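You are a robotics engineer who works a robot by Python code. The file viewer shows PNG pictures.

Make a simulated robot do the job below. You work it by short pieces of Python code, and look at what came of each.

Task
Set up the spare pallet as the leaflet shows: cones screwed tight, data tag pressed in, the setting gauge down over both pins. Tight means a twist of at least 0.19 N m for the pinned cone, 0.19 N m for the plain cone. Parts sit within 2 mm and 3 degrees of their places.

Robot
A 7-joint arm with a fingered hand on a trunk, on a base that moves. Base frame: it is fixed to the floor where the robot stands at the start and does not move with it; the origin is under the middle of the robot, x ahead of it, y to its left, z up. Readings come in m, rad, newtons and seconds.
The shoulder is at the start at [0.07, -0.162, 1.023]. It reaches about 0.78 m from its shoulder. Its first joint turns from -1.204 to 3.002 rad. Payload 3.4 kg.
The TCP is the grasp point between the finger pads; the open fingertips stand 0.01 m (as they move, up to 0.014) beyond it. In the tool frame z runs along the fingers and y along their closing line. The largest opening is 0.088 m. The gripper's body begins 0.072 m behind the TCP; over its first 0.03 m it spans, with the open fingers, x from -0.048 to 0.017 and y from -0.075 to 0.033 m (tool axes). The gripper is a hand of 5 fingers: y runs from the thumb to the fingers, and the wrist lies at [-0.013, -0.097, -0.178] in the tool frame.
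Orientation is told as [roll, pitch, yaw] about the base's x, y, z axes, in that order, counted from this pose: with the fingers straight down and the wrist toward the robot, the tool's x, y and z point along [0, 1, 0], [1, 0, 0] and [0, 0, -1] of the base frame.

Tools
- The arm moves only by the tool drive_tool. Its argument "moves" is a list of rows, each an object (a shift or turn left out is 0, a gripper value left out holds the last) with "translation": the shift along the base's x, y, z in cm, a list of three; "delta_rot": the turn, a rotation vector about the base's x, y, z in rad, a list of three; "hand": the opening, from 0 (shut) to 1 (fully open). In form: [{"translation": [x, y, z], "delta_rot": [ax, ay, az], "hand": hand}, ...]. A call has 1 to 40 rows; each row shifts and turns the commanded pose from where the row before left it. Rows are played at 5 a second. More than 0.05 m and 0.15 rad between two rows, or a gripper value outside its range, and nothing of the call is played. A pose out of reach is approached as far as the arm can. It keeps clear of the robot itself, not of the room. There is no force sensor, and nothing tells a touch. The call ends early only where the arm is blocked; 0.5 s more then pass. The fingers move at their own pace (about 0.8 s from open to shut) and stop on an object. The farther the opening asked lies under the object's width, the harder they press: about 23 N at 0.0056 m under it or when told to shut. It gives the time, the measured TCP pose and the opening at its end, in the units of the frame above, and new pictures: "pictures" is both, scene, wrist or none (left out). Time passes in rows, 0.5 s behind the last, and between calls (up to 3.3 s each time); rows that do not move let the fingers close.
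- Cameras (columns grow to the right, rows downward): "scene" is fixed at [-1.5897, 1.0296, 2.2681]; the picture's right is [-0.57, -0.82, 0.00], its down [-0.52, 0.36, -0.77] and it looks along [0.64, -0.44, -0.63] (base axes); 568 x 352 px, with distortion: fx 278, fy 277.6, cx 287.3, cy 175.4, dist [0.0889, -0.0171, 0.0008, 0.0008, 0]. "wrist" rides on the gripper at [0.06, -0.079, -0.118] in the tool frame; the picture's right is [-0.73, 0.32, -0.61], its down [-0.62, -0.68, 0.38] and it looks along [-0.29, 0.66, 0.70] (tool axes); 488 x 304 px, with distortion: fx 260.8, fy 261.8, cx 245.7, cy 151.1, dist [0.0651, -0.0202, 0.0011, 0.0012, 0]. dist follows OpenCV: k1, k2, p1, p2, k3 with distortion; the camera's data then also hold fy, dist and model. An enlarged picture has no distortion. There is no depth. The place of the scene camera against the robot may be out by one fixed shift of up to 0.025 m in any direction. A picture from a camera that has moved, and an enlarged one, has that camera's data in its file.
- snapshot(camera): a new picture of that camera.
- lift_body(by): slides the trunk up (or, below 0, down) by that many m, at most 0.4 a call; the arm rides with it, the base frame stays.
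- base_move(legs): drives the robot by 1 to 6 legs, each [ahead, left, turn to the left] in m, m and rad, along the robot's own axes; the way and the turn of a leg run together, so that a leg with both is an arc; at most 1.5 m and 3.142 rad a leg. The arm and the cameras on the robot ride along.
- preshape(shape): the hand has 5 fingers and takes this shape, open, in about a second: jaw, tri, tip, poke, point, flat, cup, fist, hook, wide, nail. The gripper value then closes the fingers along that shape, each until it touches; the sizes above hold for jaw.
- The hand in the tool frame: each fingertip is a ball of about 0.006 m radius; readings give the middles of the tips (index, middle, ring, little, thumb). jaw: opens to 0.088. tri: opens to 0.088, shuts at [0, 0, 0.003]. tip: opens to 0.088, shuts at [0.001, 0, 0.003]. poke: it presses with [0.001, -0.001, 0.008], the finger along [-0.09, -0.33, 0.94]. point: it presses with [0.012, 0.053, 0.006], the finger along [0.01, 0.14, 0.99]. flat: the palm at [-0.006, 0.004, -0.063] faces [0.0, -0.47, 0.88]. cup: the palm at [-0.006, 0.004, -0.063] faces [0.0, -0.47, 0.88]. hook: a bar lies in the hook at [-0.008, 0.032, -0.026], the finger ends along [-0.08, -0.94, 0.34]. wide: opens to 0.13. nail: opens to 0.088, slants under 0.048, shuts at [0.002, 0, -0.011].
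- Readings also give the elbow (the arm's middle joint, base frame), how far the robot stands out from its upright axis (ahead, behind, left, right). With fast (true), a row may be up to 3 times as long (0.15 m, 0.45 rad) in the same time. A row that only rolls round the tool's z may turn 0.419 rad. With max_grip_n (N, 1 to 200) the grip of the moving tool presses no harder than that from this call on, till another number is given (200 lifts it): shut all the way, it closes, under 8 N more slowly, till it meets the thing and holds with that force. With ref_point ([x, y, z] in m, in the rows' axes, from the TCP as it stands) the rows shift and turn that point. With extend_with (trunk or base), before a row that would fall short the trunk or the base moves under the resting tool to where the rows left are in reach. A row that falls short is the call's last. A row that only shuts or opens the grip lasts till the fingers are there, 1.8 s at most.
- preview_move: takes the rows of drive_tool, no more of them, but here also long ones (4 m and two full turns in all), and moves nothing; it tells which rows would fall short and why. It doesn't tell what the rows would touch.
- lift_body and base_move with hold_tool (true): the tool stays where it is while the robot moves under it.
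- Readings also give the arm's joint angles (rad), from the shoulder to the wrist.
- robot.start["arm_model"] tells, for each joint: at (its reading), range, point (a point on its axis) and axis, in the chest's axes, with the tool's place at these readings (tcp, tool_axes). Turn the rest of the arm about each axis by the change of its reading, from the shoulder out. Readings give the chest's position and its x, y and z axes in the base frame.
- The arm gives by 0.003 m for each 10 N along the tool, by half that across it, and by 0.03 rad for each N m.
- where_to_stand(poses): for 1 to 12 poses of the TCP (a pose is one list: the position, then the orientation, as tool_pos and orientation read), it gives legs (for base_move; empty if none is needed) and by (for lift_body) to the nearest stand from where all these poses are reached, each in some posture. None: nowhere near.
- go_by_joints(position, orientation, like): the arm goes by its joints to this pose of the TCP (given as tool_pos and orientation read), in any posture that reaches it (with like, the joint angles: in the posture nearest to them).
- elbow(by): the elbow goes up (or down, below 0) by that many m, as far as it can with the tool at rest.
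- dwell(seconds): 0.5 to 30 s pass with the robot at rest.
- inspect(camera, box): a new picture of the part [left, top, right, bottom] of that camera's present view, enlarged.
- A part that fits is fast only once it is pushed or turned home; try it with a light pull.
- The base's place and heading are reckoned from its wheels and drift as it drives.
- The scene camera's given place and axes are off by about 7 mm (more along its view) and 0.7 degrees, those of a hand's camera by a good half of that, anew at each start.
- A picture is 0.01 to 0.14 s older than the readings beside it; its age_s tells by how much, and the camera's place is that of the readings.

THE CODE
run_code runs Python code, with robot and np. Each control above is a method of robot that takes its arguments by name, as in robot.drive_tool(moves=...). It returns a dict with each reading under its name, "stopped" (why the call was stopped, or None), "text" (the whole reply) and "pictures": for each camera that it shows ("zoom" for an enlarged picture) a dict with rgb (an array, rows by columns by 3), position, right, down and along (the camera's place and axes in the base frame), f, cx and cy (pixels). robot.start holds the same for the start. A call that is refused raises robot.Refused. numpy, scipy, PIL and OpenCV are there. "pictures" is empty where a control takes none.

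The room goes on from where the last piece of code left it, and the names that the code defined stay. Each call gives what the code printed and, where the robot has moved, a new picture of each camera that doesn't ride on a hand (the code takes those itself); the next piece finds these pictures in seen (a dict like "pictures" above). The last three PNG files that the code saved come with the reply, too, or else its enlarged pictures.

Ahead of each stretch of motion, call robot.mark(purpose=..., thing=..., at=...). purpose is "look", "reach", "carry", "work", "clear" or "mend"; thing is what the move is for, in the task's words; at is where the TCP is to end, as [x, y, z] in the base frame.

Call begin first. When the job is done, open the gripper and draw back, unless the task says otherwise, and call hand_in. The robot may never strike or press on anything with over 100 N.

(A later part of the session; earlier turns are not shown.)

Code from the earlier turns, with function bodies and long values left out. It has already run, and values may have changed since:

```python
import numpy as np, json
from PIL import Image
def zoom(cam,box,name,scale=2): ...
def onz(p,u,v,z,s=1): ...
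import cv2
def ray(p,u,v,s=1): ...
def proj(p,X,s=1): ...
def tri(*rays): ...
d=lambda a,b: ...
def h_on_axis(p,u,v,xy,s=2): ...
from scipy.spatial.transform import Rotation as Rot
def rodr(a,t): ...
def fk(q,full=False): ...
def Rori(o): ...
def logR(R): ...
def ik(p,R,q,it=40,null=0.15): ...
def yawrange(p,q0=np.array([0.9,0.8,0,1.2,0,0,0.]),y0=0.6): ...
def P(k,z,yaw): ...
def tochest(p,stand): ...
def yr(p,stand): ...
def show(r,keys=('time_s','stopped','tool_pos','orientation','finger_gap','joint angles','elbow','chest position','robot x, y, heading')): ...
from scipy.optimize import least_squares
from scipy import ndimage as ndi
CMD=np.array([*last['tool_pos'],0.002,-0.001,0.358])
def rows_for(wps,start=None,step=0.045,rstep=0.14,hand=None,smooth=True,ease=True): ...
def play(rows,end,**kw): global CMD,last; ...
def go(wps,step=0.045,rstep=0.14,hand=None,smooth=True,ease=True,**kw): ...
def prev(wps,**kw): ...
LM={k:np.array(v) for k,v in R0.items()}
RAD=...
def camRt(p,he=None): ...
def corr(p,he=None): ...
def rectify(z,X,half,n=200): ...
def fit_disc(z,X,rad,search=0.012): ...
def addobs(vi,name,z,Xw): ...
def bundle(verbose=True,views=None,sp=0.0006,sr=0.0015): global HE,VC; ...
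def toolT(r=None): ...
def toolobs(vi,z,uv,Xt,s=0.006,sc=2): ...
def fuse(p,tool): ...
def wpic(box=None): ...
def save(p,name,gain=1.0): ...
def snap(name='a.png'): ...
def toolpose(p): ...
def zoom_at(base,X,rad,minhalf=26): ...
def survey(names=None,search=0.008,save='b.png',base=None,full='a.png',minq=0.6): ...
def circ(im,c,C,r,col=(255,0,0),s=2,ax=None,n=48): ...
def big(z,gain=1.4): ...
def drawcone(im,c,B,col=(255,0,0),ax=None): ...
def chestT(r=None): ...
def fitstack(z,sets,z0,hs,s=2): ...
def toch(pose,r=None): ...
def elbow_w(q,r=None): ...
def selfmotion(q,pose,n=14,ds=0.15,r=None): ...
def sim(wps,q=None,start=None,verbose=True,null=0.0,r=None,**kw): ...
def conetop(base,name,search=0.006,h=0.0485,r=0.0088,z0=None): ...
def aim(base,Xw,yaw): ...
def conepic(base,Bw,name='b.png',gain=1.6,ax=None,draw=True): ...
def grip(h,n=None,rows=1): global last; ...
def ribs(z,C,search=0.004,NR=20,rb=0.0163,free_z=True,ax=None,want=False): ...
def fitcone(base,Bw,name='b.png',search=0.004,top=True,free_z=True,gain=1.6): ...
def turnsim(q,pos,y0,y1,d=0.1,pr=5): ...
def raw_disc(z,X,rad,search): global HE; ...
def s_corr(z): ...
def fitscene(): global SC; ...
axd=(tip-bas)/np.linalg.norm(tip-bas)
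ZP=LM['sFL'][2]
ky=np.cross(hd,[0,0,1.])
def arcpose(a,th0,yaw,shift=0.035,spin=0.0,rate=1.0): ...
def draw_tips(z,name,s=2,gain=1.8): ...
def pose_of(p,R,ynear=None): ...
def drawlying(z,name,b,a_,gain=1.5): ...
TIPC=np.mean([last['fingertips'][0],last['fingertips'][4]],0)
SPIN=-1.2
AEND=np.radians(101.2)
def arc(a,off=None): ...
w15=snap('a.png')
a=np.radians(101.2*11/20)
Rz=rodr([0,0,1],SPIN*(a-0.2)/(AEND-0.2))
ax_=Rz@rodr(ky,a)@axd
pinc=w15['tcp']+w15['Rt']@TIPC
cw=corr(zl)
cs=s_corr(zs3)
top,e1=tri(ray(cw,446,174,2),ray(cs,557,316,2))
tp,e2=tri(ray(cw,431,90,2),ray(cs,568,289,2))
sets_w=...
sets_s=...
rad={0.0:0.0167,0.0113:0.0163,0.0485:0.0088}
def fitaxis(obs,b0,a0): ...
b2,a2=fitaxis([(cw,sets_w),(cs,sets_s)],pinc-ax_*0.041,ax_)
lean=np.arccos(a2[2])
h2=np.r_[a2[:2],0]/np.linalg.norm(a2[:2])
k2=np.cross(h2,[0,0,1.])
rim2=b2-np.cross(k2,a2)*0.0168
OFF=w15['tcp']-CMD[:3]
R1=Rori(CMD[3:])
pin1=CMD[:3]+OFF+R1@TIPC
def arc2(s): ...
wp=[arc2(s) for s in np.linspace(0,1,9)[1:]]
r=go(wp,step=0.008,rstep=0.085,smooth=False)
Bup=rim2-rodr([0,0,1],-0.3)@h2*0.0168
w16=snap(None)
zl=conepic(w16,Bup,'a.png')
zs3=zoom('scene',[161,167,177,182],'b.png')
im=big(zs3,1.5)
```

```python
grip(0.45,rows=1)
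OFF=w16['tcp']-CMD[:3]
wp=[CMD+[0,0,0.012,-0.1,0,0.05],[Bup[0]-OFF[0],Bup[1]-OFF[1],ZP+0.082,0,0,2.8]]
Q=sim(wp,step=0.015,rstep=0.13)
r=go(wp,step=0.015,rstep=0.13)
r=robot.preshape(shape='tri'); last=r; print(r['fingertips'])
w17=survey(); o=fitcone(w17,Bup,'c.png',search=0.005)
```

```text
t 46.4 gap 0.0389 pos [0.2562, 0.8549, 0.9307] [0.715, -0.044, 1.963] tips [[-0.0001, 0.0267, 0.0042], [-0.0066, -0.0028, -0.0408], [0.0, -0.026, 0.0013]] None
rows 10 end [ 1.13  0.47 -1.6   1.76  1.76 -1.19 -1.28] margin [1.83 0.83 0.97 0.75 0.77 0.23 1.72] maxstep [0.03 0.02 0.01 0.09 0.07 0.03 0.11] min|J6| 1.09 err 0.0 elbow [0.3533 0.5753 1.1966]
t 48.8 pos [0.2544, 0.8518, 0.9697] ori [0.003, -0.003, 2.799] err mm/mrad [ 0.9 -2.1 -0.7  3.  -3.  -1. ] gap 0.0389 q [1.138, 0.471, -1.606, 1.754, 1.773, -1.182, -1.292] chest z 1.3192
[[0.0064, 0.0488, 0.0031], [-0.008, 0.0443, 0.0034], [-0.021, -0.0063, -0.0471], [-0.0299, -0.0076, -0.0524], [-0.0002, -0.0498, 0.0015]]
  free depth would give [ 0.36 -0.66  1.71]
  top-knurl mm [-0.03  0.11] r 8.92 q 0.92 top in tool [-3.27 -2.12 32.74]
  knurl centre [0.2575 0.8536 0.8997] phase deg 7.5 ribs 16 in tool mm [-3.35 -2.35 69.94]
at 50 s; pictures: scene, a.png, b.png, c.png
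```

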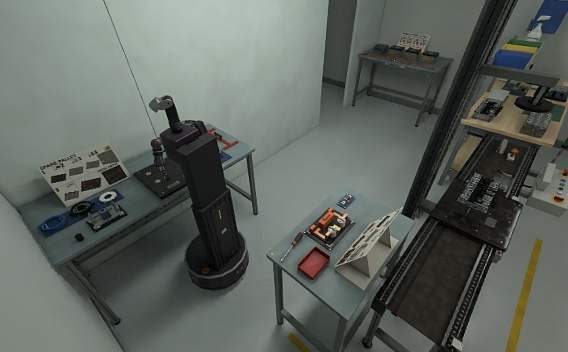

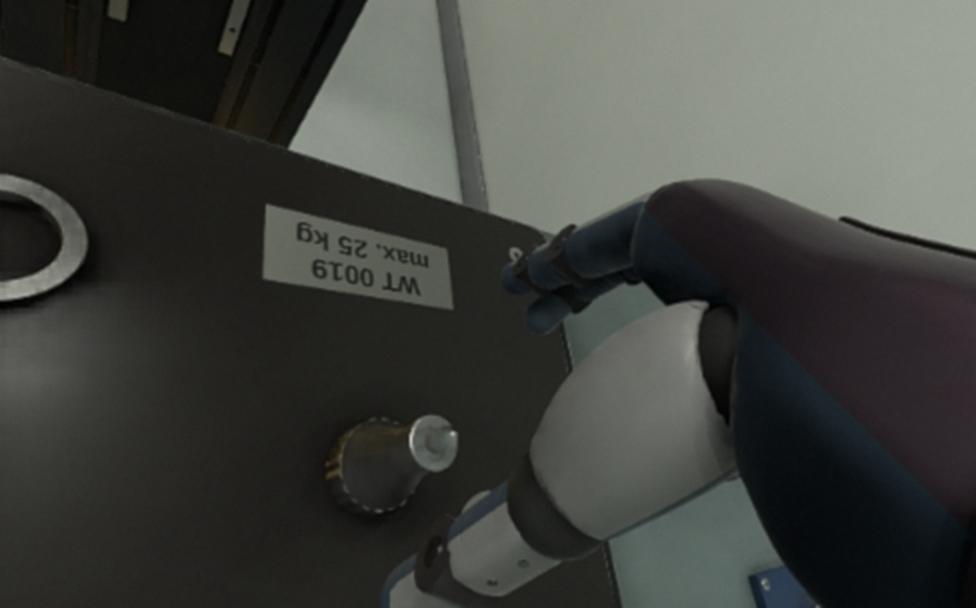

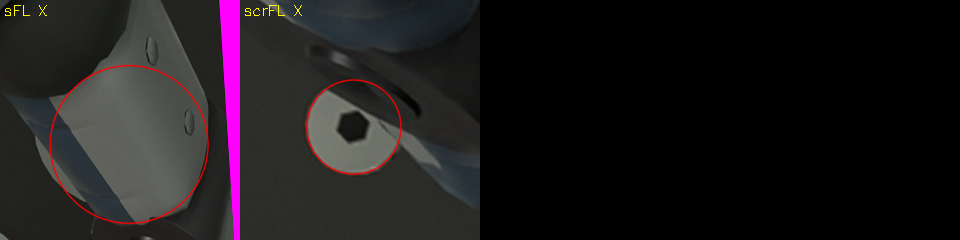

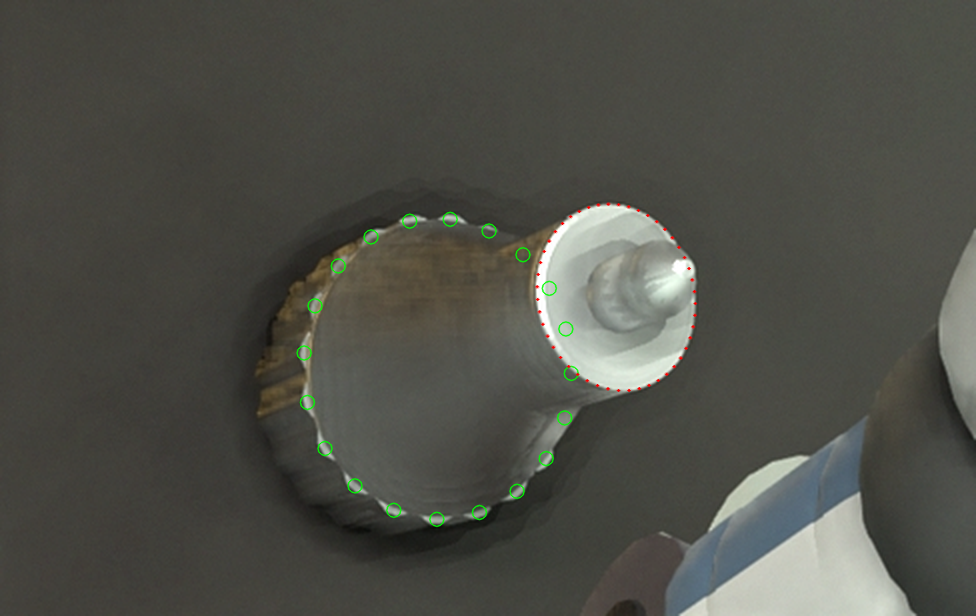

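```python
zs3=zoom('scene',[158,167,176,182],'b.png'); im=big(zs3,1.8); drawcone(im,s_corr(zs3),np.r_[o['kn'][:2],ZP]); Image.fromarray(im).save('a.png')
X=np.r_[o['top']]; f=raw_disc(zs3,X,0.0088,0.004); print(f[:3]); Image.fromarray(f[3]).save('c.png')
cs=s_corr(zs3); cw=corr(o['z']); d1=X-cw['position']; d2=f[0]-cs['position']
Xt,e=tri((cw['position'],d1/np.linalg.norm(d1)),(cs['position'],d2/np.linalg.norm(d2))); print(Xt,Xt[2]-ZP,e)
f=raw_disc(zs3,LM['sFL'],0.0192,0.004); print(f[:3],LM['sFL'])
```

```text
b.png {'f': 4530.3, 'cx': 2215.1, 'cy': 190.1} (351, 568, 3) 16.30 times; it has an f, cx and cy of its own
(array([0.2585, 0.8538, 0.9369]), np.float64(0.00863573485178581), 0.2222222222222222)
[0.2577 0.8537 0.9373] 0.04894259743892948 [0.0002, 0.0002]
(array([0.2747, 0.9166, 0.8884]), np.float64(0.019037094976072953), 0.8888888888888888) [0.2752 0.9167 0.8884]
at 50 s; pictures: b.png, a.png, c.png
```

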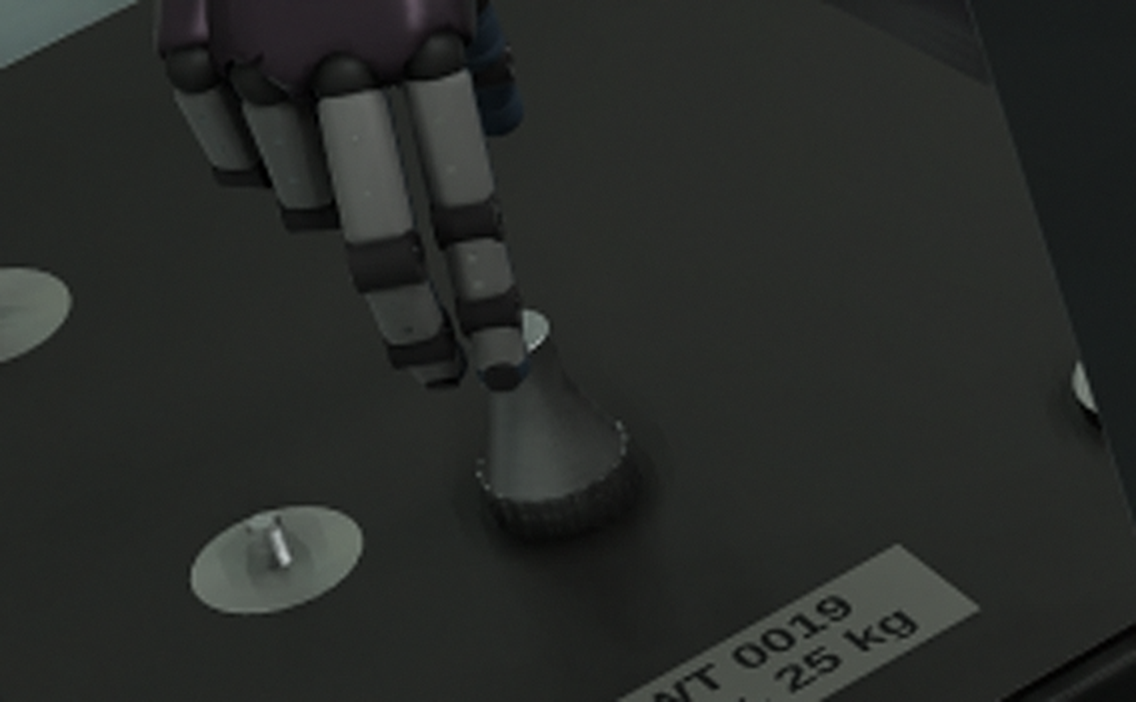

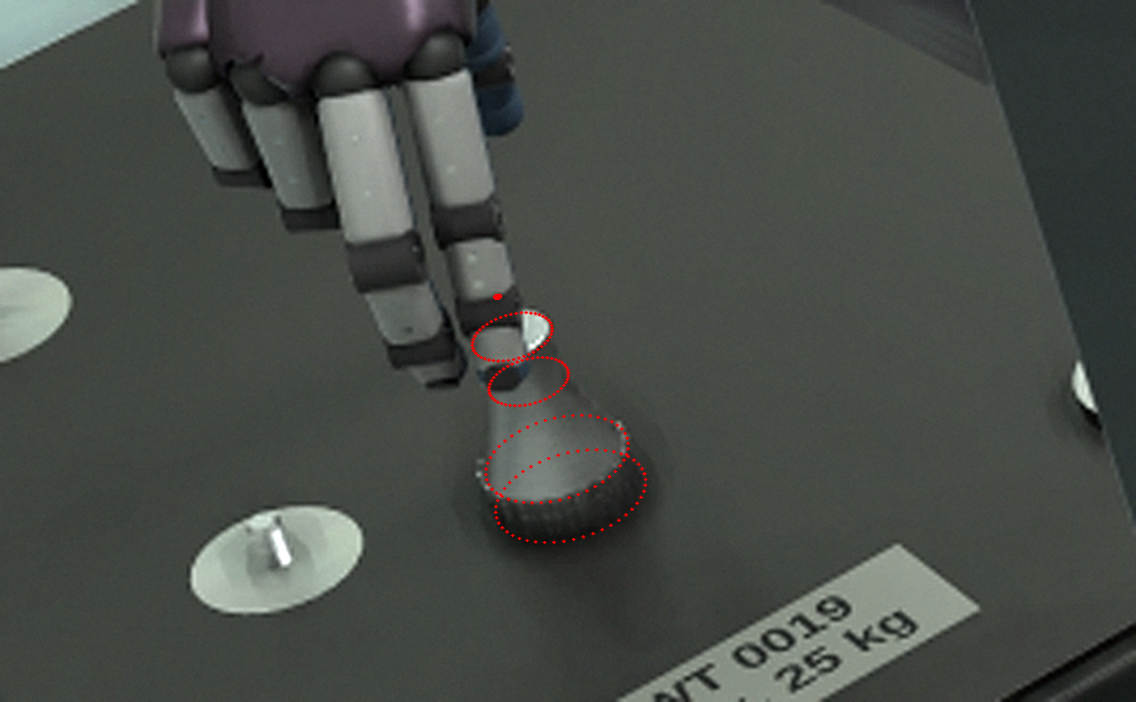

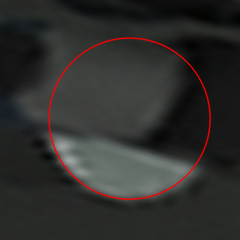

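```python
HK,HT,RB=0.012,0.0492,0.01638
CONE=[(0,.0168),(HK,.0159),(.035,.0088),(HT,.0088),(.0615,.0005)]
def fitcone(base,Bw,name='b.png',search=0.004,top=True,free_z=True,gain=1.6,quiet=False):
    z=zoom_at(base,np.array(Bw)+[0,0,0.024],0.028); C,ph,n,pts=ribs(z,np.array(Bw)+[0,0,HK],search,rb=RB,free_z=False); im=big(z,gain); c=corr(z)
    out={'kn':C,'ph':ph,'n':n,'z':z}; s=''
    if free_z: C2=ribs(z,C,0.0005,rb=RB)[0]; out['free']=C2; s+=' free dz %.2f'%((C2-C)[2]*1000)
    for P_ in pts: uv=proj(c,P_,2); cv2.circle(im,(int(uv[0]*16),int(uv[1]*16)),7*16,(0,255,0),1,cv2.LINE_AA,4)
    if top:
        X=C+[0,0,HT-HK]; f=fit_disc(z,X,0.0089,0.004)
        if f is not None:
            out['top']=f[0]; circ(im,c,f[0],f[1]); s+=' | top-knurl %s r %.2f q %.2f'%(np.round((f[0]-C)[:2]*1000,2),f[1]*1000,f[2])
    out['tool']=base['Rt'].T@(C-base['tcp'])
    if not quiet: print('  knurl',C,'phase',round(np.degrees(ph),1),'ribs',n,'in tool',np.round(out['tool']*1000,2),s)
    if name: Image.fromarray(im).save(name)
    return out
o=fitcone(w17,np.r_[o['kn'][:2],ZP],None); Bc=np.r_[o['kn'][:2],ZP]
robot.mark(purpose='reach',thing='pinned cone',at=[float(Bc[0]),float(Bc[1]),float(ZP+0.011)])
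yaw=2.9; GC=np.array([0,0.0006,0.0112])
tg=aim(w17,Bc-Rori([0,0,yaw])@GC,yaw); print(tg)
wp=[tg+[0,0,0.045,0,0,0],tg]; Q=sim(wp,step=0.014)
r=go(wp,step=0.014,hand=0.62); print(r['fingertips'])
w18=snap('a.png'); o0=fitcone(w18,Bc,'b.png')
print('tip heights',[(w18['tcp']+w18['Rt']@np.array(last['fingertips'][i]))[2]-ZP for i in(0,1,4)])
zs3=zoom('scene',[158,167,176,182],'c.png')
```

```text
knurl [0.2576 0.8534 0.9004] phase 7.0 ribs 16 in tool [-3.24 -2.54 69.24]  free dz -0.14 | top-knurl [ 0.07 -0.12] r 8.88 q 0.92
[0.2572 0.8558 0.9003 0.     0.     2.9   ]
rows 6 end [ 1.03  0.38 -1.66  1.53  1.74 -1.18 -1.53] margin [1.83 0.78 0.91 0.75 1.08 0.19 1.47] maxstep [0.02 0.03 0.01 0.06 0.01 0.02 0.08] min|J6| 1.18 err 0.0 elbow [0.338  0.5975 1.1647]
t 51.4 pos [0.2582, 0.8541, 0.8998] ori [0.0, 0.0, 2.901] err mm/mrad [ 1.  -1.7 -0.5  0.   0.   1. ] gap 0.0535 q [1.056, 0.38, -1.7, 1.525, 1.772, -1.148, -1.545] chest z 1.321
[[0.0073, 0.0332, 0.0042], [-0.0067, 0.0331, 0.0032], [-0.0213, -0.0055, -0.0458], [-0.031, -0.007, -0.0511], [-0.0001, -0.0333, 0.0019]]
  knurl [0.2582 0.8547 0.9004] phase 7.5 ribs 10 in tool [-1.64  0.69 -0.46]  free dz 0.71 | top-knurl [0.07 0.01] r 9.15 q 0.44
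tip heights [np.float64(0.007346360451599754), np.float64(0.008351137499727712), np.float64(0.009620580410722557)]
c.png {'f': 4530.3, 'cx': 2215.1, 'cy': 190.1} (351, 568, 3) 16.30 times; it has an f, cx and cy of its own
at 51 s; pictures: scene, a.png, b.png, c.png
```

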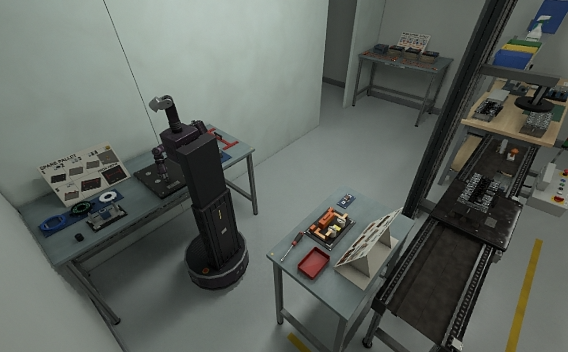

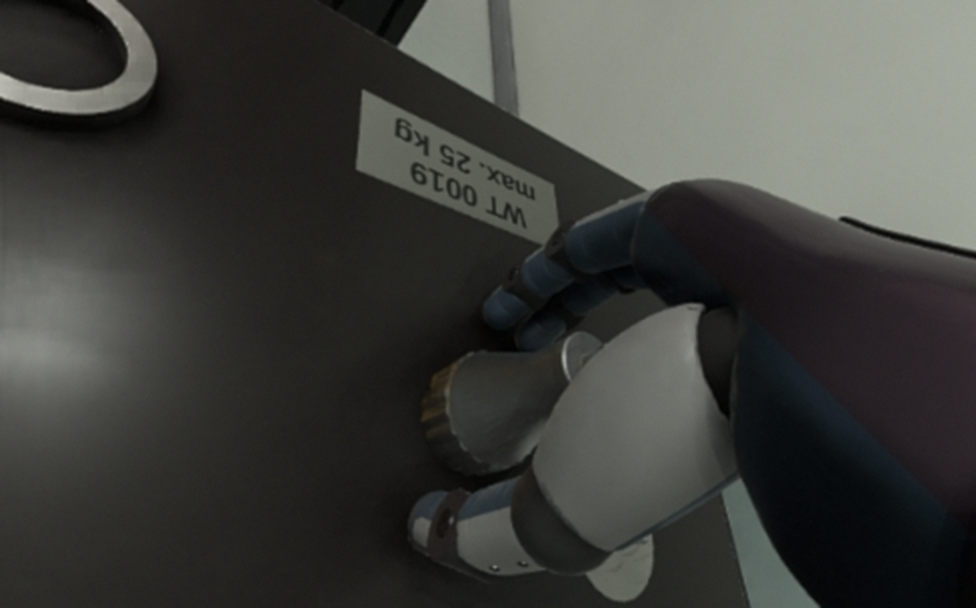

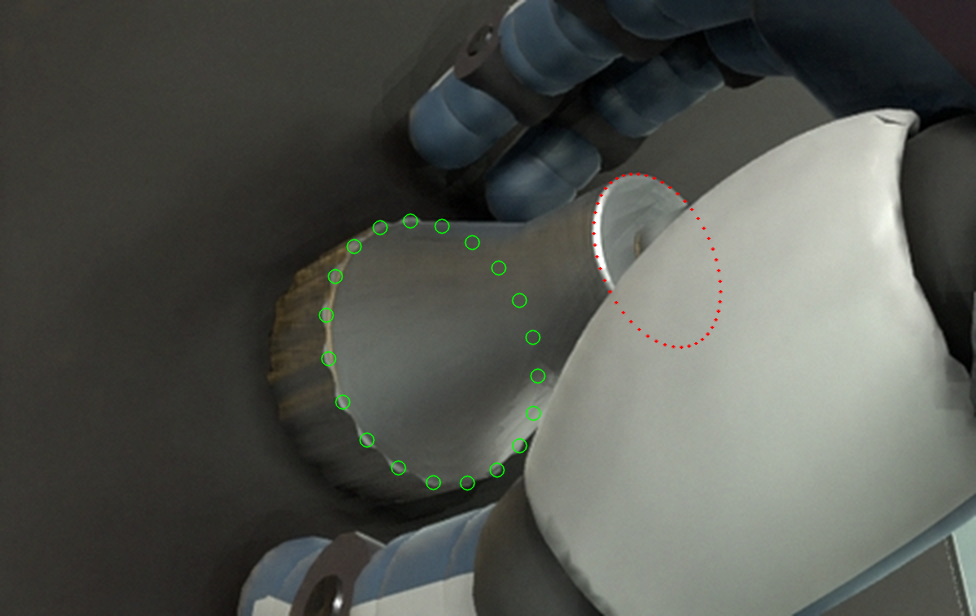

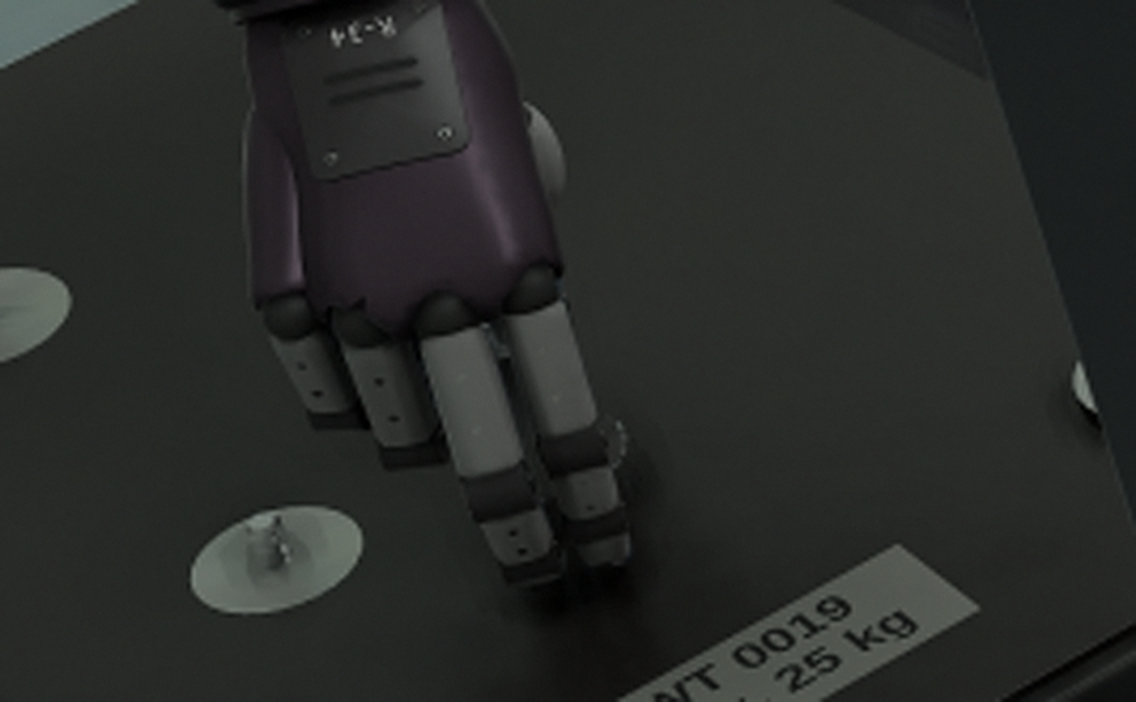

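```python
tg=CMD.copy(); tg[:3]+=w18['Rt']@np.array([-0.0014,0,0.0007])
rows=rows_for([tg],hand=0.5)+[{'hand':0.0}]
r=play(rows,tg,max_grip_n=12); print(r['fingertips'])
w19=snap('a.png'); o1=fitcone(w19,Bc,'b.png')
print('tip heights',[(w19['tcp']+w19['Rt']@np.array(last['fingertips'][i]))[2]-ZP for i in(0,1,4)])
```

```text
t 53.1 pos [0.2578, 0.8551, 0.8983] ori [0.0, 0.0, 2.901] err mm/mrad [ 0.3 -2.  -1.3  0.   0.   1. ] gap 0.0275 q [1.056, 0.375, -1.698, 1.517, 1.772, -1.148, -1.546] chest z 1.321
[[0.0072, 0.018, 0.0029], [-0.0081, 0.0184, 0.0033], [-0.0219, -0.0071, -0.0476], [-0.0299, -0.0069, -0.0542], [0.0002, -0.0197, 0.0027]]
  knurl [0.2591 0.8549 0.9004] phase 3.9 ribs 7 in tool [-0.2  -0.51 -1.87]  free dz -0.20 | top-knurl [ 0.1  -0.32] r 9.08 q 0.42
tip heights [np.float64(0.0072198875918784156), np.float64(0.0068226030457297915), np.float64(0.0074290913893996224)]
at 53 s; pictures: scene, a.png, b.png
```

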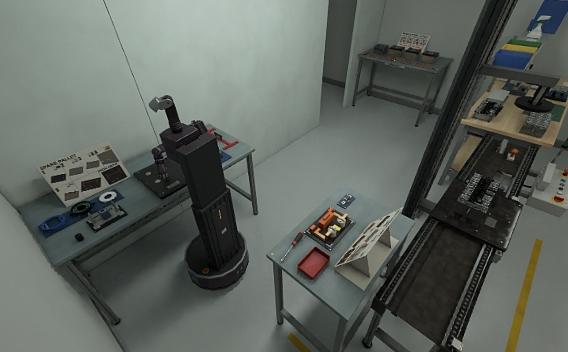

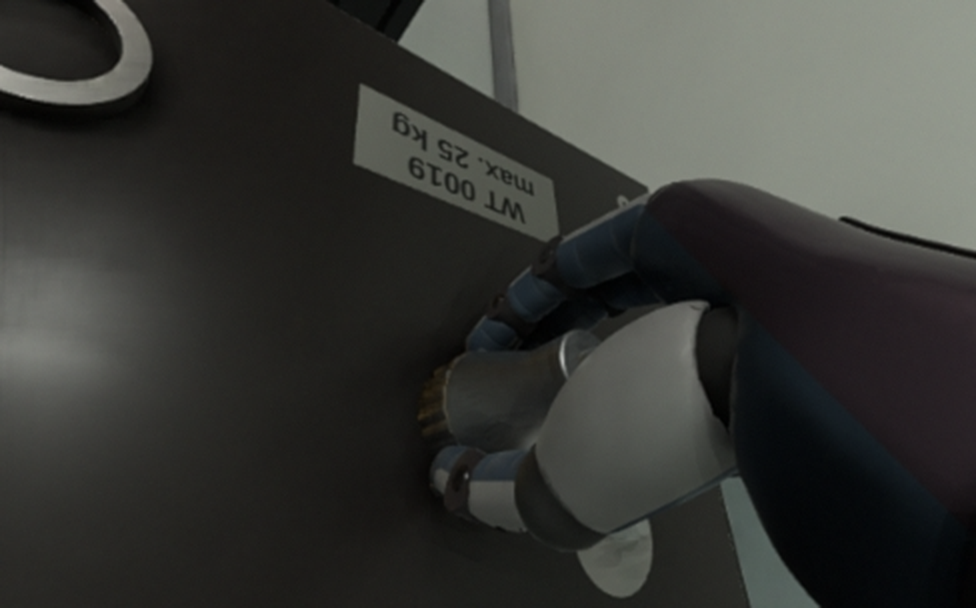

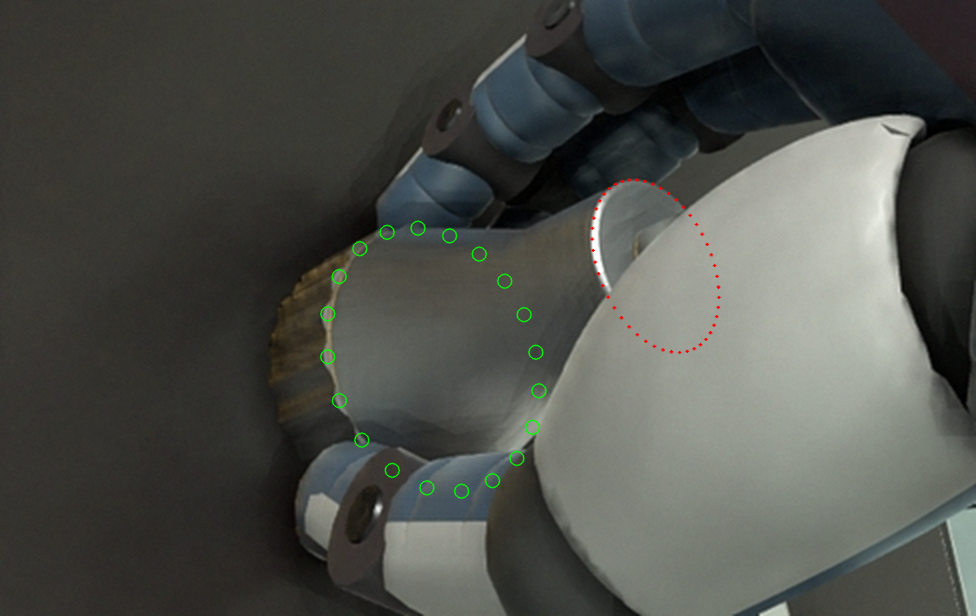

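```python
robot.mark(purpose='carry',thing='pinned cone',at=[float(LM['sFL'][0]),float(LM['sFL'][1]),float(ZP+0.02)])
INH=o1['tool'].copy()   # knurl-top centre in the tool frame
def place_cmd(base,inh,target_bottom,yaw):
    return aim(base,np.array(target_bottom)+[0,0,HK]-Rori([0,0,yaw])@inh,yaw)
tg=place_cmd(w19,INH,LM['sFL']+[0,0,0.024],2.95)
wp=[CMD+[0,0,0.016,0,0,0],CMD+[0.003,0.012,0.025,0,0,0.01],tg]; Q=sim(wp,step=0.014)
r=go(wp,step=0.014); print(r['fingertips'])
w20=survey(['sFL','scrFL'],minq=0.3)
o2=fitcone(w20,w20['tcp']+w20['Rt']@INH-[0,0,HK],'c.png',search=0.002)
```

```text
rows 7 end [ 1.12  0.17 -1.65  1.27  1.85 -1.26 -1.62] margin [1.85 0.57 0.87 0.95 1.01 0.15 1.39] maxstep [0.02 0.05 0.01 0.08 0.02 0.02 0.03] min|J6| 1.15 err 0.0 elbow [0.336  0.6656 1.1823]
t 55.1 pos [0.2737, 0.9183, 0.9226] ori [0.0, 0.003, 2.952] err mm/mrad [ 0.1 -0.6 -1.   0.   3.   2. ] gap 0.0234 q [1.122, 0.173, -1.66, 1.279, 1.852, -1.255, -1.613] chest z 1.3188
[[0.0078, 0.0174, 0.0041], [-0.0078, 0.0169, 0.0034], [-0.0205, -0.0039, -0.0549], [-0.0305, -0.0043, -0.059], [0.0002, -0.0197, 0.0027]]
11 sFL d mm [-0.91 -0.74] r 19.06 q 0.58
11 scrFL d mm [-1.63 -0.46] r 5.21 q 0.97
  knurl [0.2751 0.9177 0.9252] phase 5.7 ribs 5 in tool [-0.3  -0.86 -1.87]  free dz -3.83 | top-knurl [-0.18 -0.95] r 8.70 q 0.42
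at 55 s; pictures: scene, a.png, b.png, c.png
```

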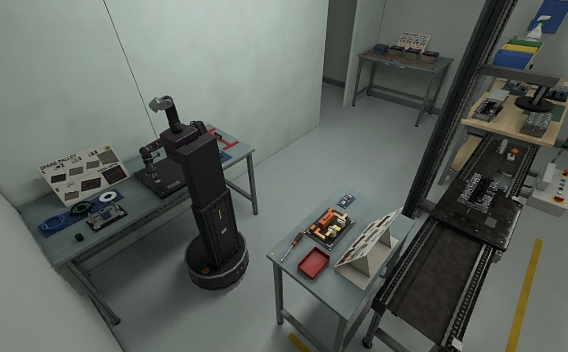

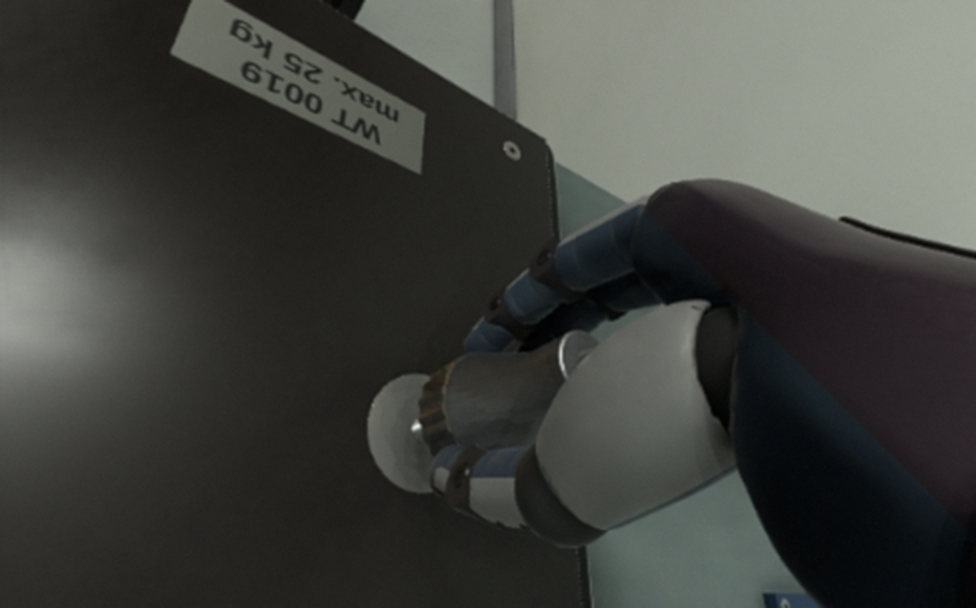

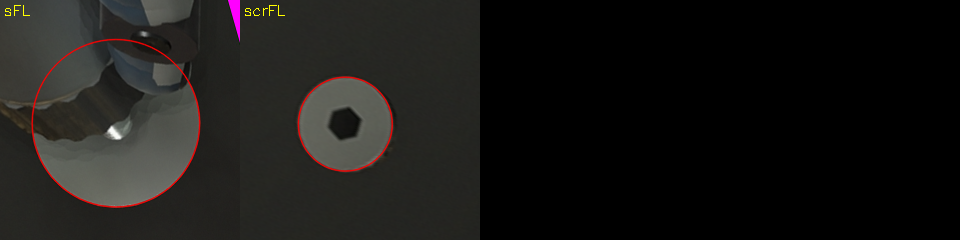

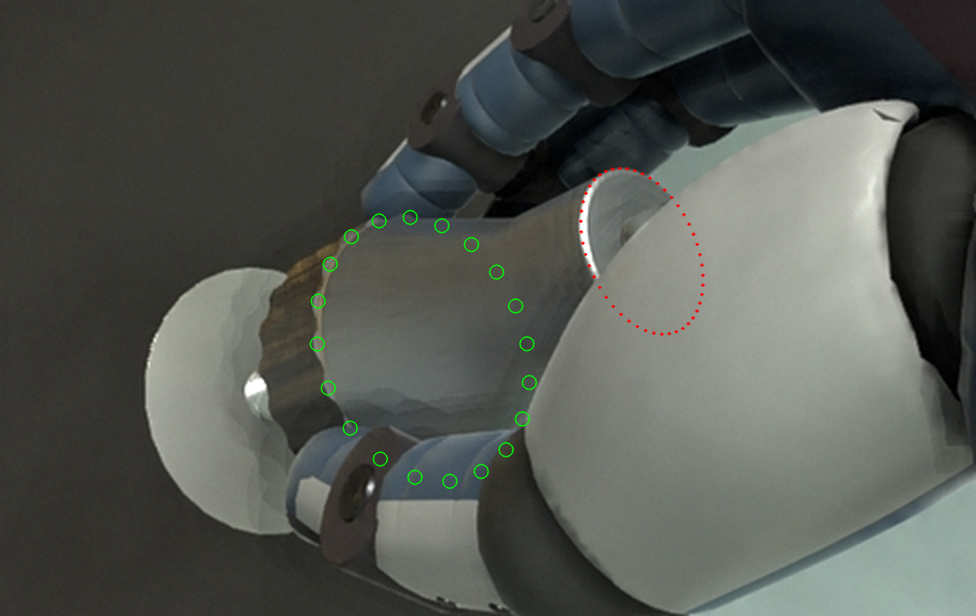

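```python
def discnow(base,k,search=0.005,name=None,minq=0.2):
    z=zoom_at(base,LM[k],RAD[k]+search); f=fit_disc(z,LM[k],RAD[k],search)
    if name: Image.fromarray(f[3]).save(name)
    print('  disc',k,f[0],'r',round(f[1]*1000,2),'q',round(f[2],2)); return f[0]
D=discnow(w20,'sFL'); INH=o2['tool'].copy()
t1=place_cmd(w20,INH,D+[0,0,0.016],2.95); t2=t1-[0,0,0.008,0,0,0]
r=play(rows_for([t1],step=0.005)+rows_for([t2],t1,step=0.002,ease=False),t2); print(r['fingertips'])
w21=snap('a.png'); D1=discnow(w21,'sFL'); print(w21['tcp']-CMD[:3])
o3=fitcone(w21,w21['tcp']+w21['Rt']@INH-[0,0,HK],'b.png',search=0.002)
zs3=zoom('scene',[154,169,172,184],'c.png')
```

```text
disc sFL [0.2742 0.916  0.8884] r 19.06 q 0.58
t 56.9 pos [0.2741, 0.9158, 0.9051] ori [0.0, 0.001, 2.95] err mm/mrad [ 1.4 -1.4 -1.7  0.   1.   0. ] gap 0.0227 q [1.087, 0.162, -1.663, 1.232, 1.838, -1.244, -1.653] chest z 1.3188
[[0.0078, 0.0174, 0.0041], [-0.0077, 0.0181, 0.0048], [-0.0205, -0.0039, -0.0549], [-0.0305, -0.0043, -0.059], [0.0002, -0.0197, 0.0027]]
  disc sFL [0.2961 0.9429 0.8884] r 21.8 q 0.11
[ 0.0014 -0.0012 -0.0018]
  knurl [0.2751 0.916  0.9069] phase 6.9 ribs 5 in tool [-0.21 -0.93 -1.87]  free dz -3.20 | top-knurl [ 0.5 -0.5] r 8.99 q 0.46
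c.png {'f': 4530.3, 'cx': 2277.6, 'cy': 158.2} (351, 568, 3) 16.30 times; it has an f, cx and cy of its own
at 57 s; pictures: scene, a.png, b.png, c.png
```

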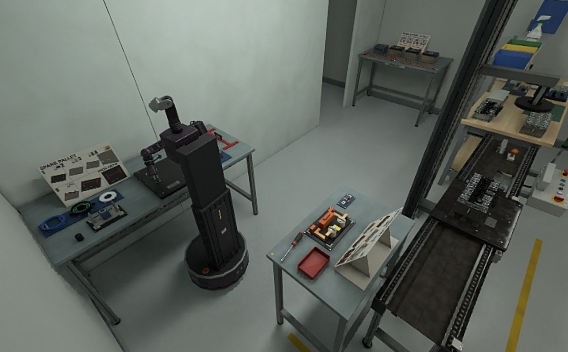

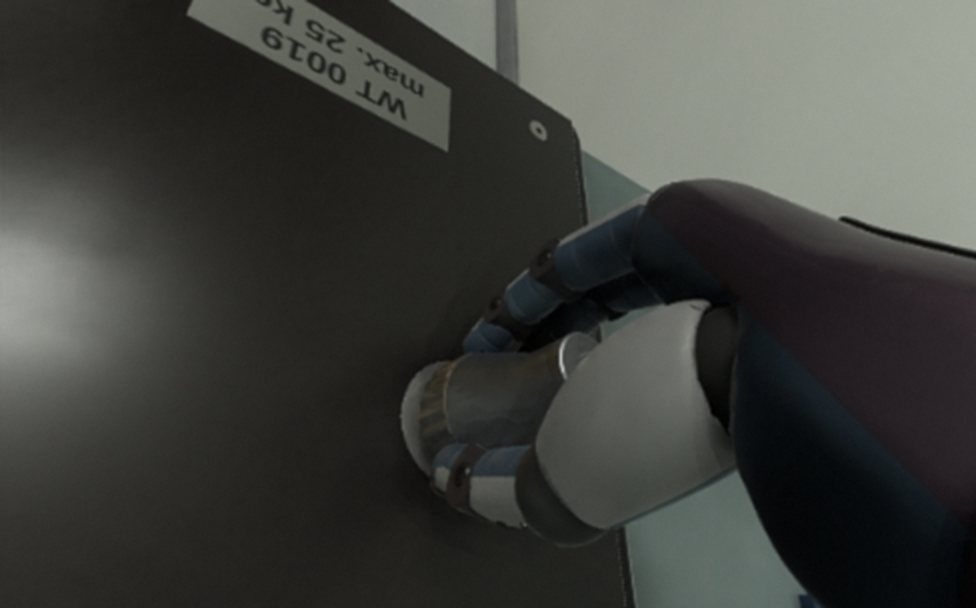

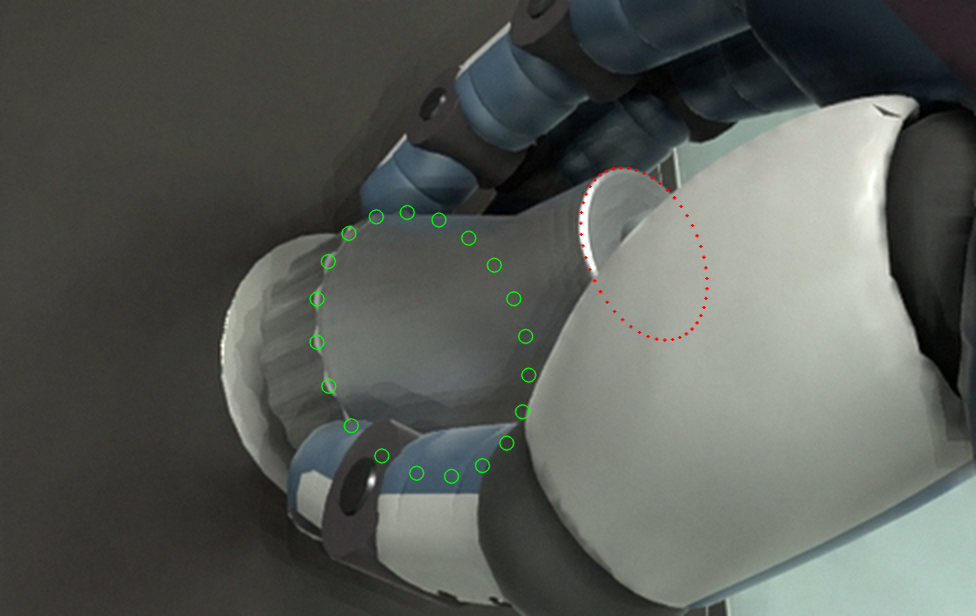

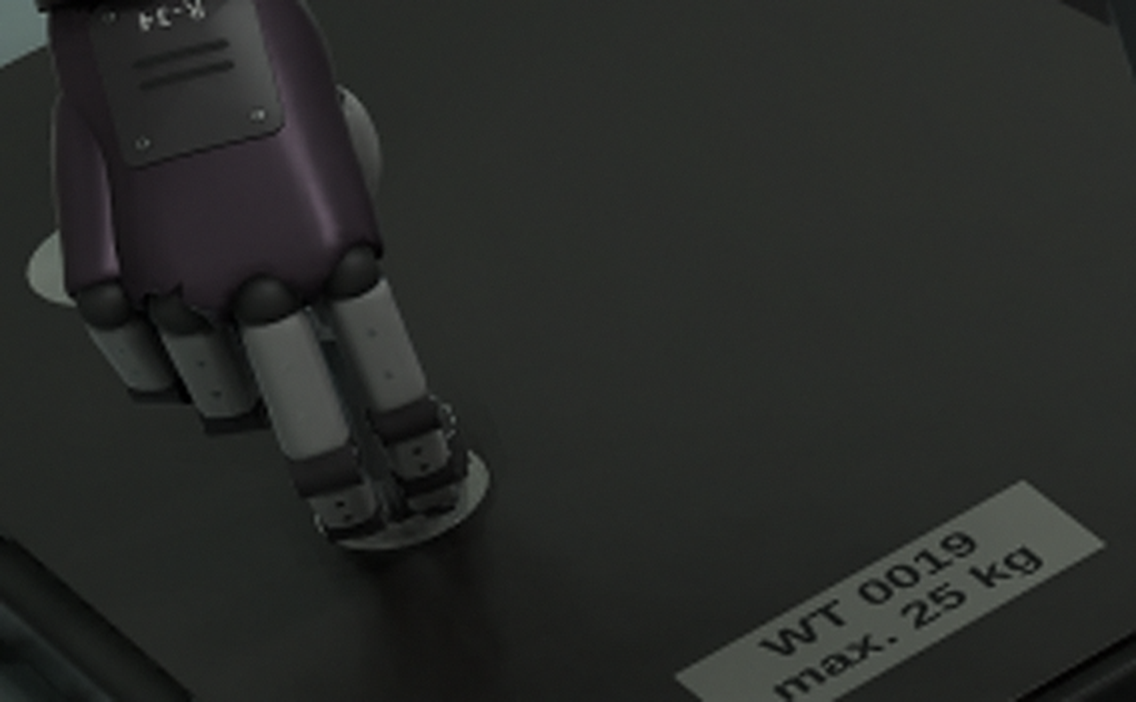

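```python
def discarc(z,X,rad=0.0191,span=85,im=None,win=0.003):
    c=corr(z); g_=cv2.GaussianBlur(z['rgb'].astype(np.float32).mean(2),(0,0),0.8); X=np.array(X,float)
    az=np.arctan2(*(c['position']-X)[[1,0]])
    for it in range(3):
        E=[]; rs=rad+np.linspace(-1,1,61)*(win if it==0 else 0.0012)
        for t in az+np.radians(np.linspace(-span,span,60)):
            Pw=X+rs[:,None]*np.array([np.cos(t),np.sin(t),0]); d=Pw-c['position']; dz=d@c['along']
            pr=ndi.map_coordinates(g_,[c['cy']+c['f']*(d@c['down'])/dz,c['cx']+c['f']*(d@c['right'])/dz],order=1,mode='nearest'); pr=np.log(pr+5); dd=-np.gradient(pr); j=dd.argmax()
            if 3<j<57 and pr[:max(j-3,1)][-10:].mean()-pr[j+3:][:10].mean()>0.25:
                sl=slice(max(0,j-8),j+9); dl=-np.gradient(np.exp(pr))[sl]; w=np.clip(dl-dl.max()*0.4,0,None); r_=(w*rs[sl]).sum()/w.sum(); E.append(X[:2]+r_*np.array([np.cos(t),np.sin(t)]))
        E=np.array(E)
        if len(E)<8: return None,0
        s=least_squares(lambda x:(np.linalg.norm(E-x,axis=1)-rad)*1000,X[:2],loss='cauchy',f_scale=0.15,x_scale=0.001); X[:2]=s.x
    if im is not None: circ(im,c,X,rad,(255,255,0))
    return X,int((np.abs(s.fun)<0.2).sum())
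def status(k,h0,name='b.png',base=None,gain=1.8):
    base=base or snap(None); z=zoom_at(base,LM[k]+[0,0,0.012],0.024); c=corr(z); im=big(z,gain)
    D,nd=discarc(z,LM[k],im=im)
    if D is None: D=LM[k].copy()
    C,ph,n,pts=ribs(z,D+[0,0,HK+h0],0.003,rb=RB,free_z=False)
    los=C-c['position']; lh=los[:2]/np.linalg.norm(los[:2]); t=((D-c['position'])[:2]@lh)/np.linalg.norm(los[:2]); Cc=c['position']+t*los
    lat=(Cc-D)[0]*-lh[1]+(Cc-D)[1]*lh[0]; h=Cc[2]-D[2]-HK
    C,ph,n,pts=ribs(z,Cc,0.0005,rb=RB,free_z=False)
    for P_ in pts: uv=proj(c,P_,2); cv2.circle(im,(int(uv[0]*16),int(uv[1]*16)),8*16,(0,255,0),1,cv2.LINE_AA,4)
    tool=base['Rt'].T@(Cc-base['tcp'])
    print('  %s gap %.2f mm, side %.2f | phase %.1f (ribs %d, rim %d) | disc-LM %s | in tool %s | tcp-cmd %s'%(k,h*1000,lat*1000,np.degrees(ph),n,nd,np.round((D-LM[k])[:2]*1000,1),np.round(tool*1000,1),np.round((base['tcp']-CMD[:3])*1000,1)))
    if name: Image.fromarray(im).save(name)
    return {'h':h,'ph':ph,'D':D,'tool':tool,'base':base,'z':z,'C':Cc,'n':n}
s0=status('sFL',0.0065,'a.png',w21)
r=go([CMD-[0,0,0.004,0,0,0]],step=0.0014,ease=False); print(r['fingertips'])
s1=status('sFL',0.003)
```

```text
sFL gap 5.73 mm, side -0.13 | phase 5.8 (ribs 5, rim 43) | disc-LM [-0.6 -0.3] | in tool [-0.6 -0.4 -1.1] | tcp-cmd [ 1.4 -1.2 -1.8]
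t 57.7 pos [0.273, 0.9169, 0.9033] ori [-0.002, 0.001, 2.95] err mm/mrad [ 0.3 -0.3  0.5 -2.   1.   0. ] gap 0.0227 q [1.084, 0.161, -1.663, 1.225, 1.836, -1.244, -1.658] chest z 1.3188
[[0.0078, 0.0174, 0.0041], [-0.0077, 0.0181, 0.0048], [-0.0205, -0.0039, -0.0549], [-0.0305, -0.0043, -0.059], [0.0002, -0.0197, 0.0027]]
  sFL gap 5.06 mm, side 0.05 | phase 5.4 (ribs 5, rim 42) | disc-LM [-0.4 -0.2] | in tool [-0.2 -0.6 -1.6] | tcp-cmd [ 1.4 -0.9  1.1]
at 58 s; pictures: scene, a.png, b.png
```

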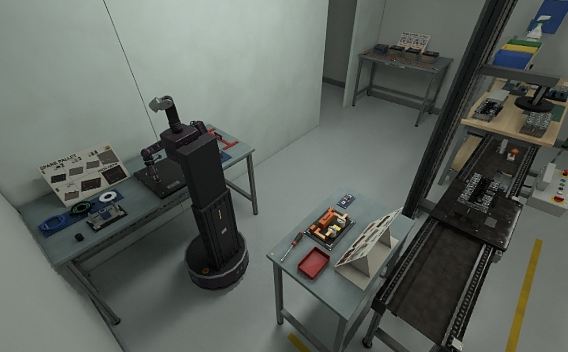

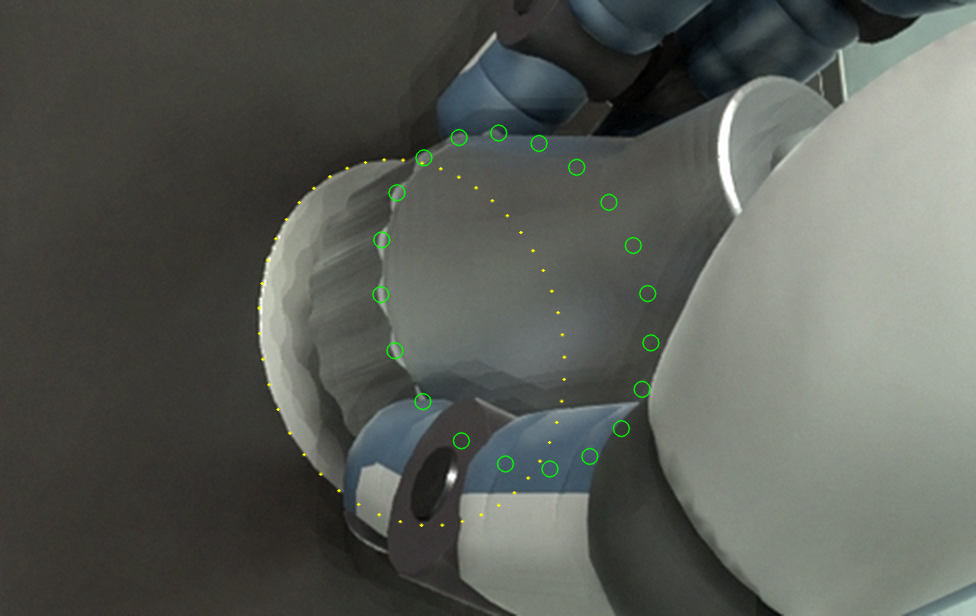

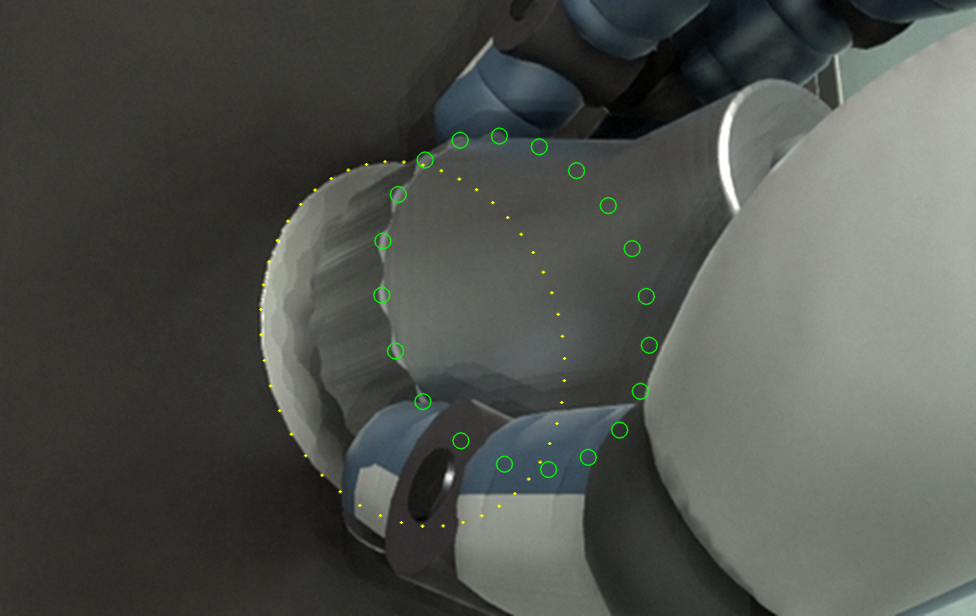

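```python
robot.mark(purpose='work',thing='pinned cone',at=[float(LM['sFL'][0]),float(LM['sFL'][1]),float(ZP+0.011)])
print(last["joints allow a turn about the tool's z of"])
def turn_wps(y1,inh,dz=0.0,dxy=(0,0),d=0.12,start=None):
    s=np.array(CMD if start is None else start); n=max(1,int(np.ceil(abs(y1-s[5])/d))); cen=s[:3]+Rori(s[3:])@np.r_[inh[:2],0]; out=[]
    w=np.ones(n+(1 if n>=4 else 0))
    if n>=4: w[0]=w[-1]=0.5
    for u in np.cumsum(w)/w.sum():
        y=s[5]+(y1-s[5])*u; out.append(np.r_[cen+np.array([*dxy,dz])*u-Rori([0,0,y])@np.r_[inh[:2],0],0,0,y])
    return out
def rows_exact(wps,start=None):
    P=[np.array(CMD if start is None else start)]+[np.array(w) for w in wps]
    return [{'translation':[float(x*100) for x in b[:3]-a[:3]],'delta_rot':[float(x) for x in Rot.from_matrix(Rori(b[3:])@Rori(a[3:]).T).as_rotvec()]} for a,b in zip(P,P[1:])]
wp=turn_wps(0.95,np.array([-0.0003,-0.0006]),dz=0.0005)
Q=sim(wp,rstep=0.12,smooth=False)
r=play(rows_exact(wp),wp[-1]); print(r['fingertips'],r["joints allow a turn about the tool's z of"])
s2=status('sFL',0.004,'b.png',snap('a.png'))
zs3=zoom('scene',[154,169,172,184],'c.png')
```

```text
[2.269, -1.396]
rows 17 end [ 0.62  0.38 -1.39  1.93  0.19 -1.23  0.9 ] margin [1.77 0.56 0.85 0.58 1.02 0.17 1.34] maxstep [0.06 0.04 0.05 0.06 0.18 0.09 0.24] min|J6| 0.67 err 0.0 elbow [0.2648 0.5719 1.0796]
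t 61.8 pos [0.2745, 0.9183, 0.9036] ori [0.002, -0.004, 0.952] err mm/mrad [ 1.   0.3  0.3  2.  -4.   2. ] gap 0.0239 q [0.627, 0.38, -1.396, 1.923, 0.188, -1.218, 0.902] chest z 1.3203
[[0.0063, 0.0166, 0.004], [-0.0071, 0.0178, 0.0038], [-0.0205, -0.0039, -0.0549], [-0.0305, -0.0043, -0.059], [0.0002, -0.0185, 0.0025]] [0.175, -3.316]
  sFL gap 2.59 mm, side 1.27 | phase 5.7 (ribs 3, rim 42) | disc-LM [-0.6 -0. ] | in tool [0.  0.7 0.7] | tcp-cmd [ 0.4 -0.7  0.4]
c.png {'f': 4530.3, 'cx': 2277.6, 'cy': 158.2} (351, 568, 3) 16.30 times; it has an f, cx and cy of its own
at 62 s; pictures: scene, a.png, b.png, c.png
```

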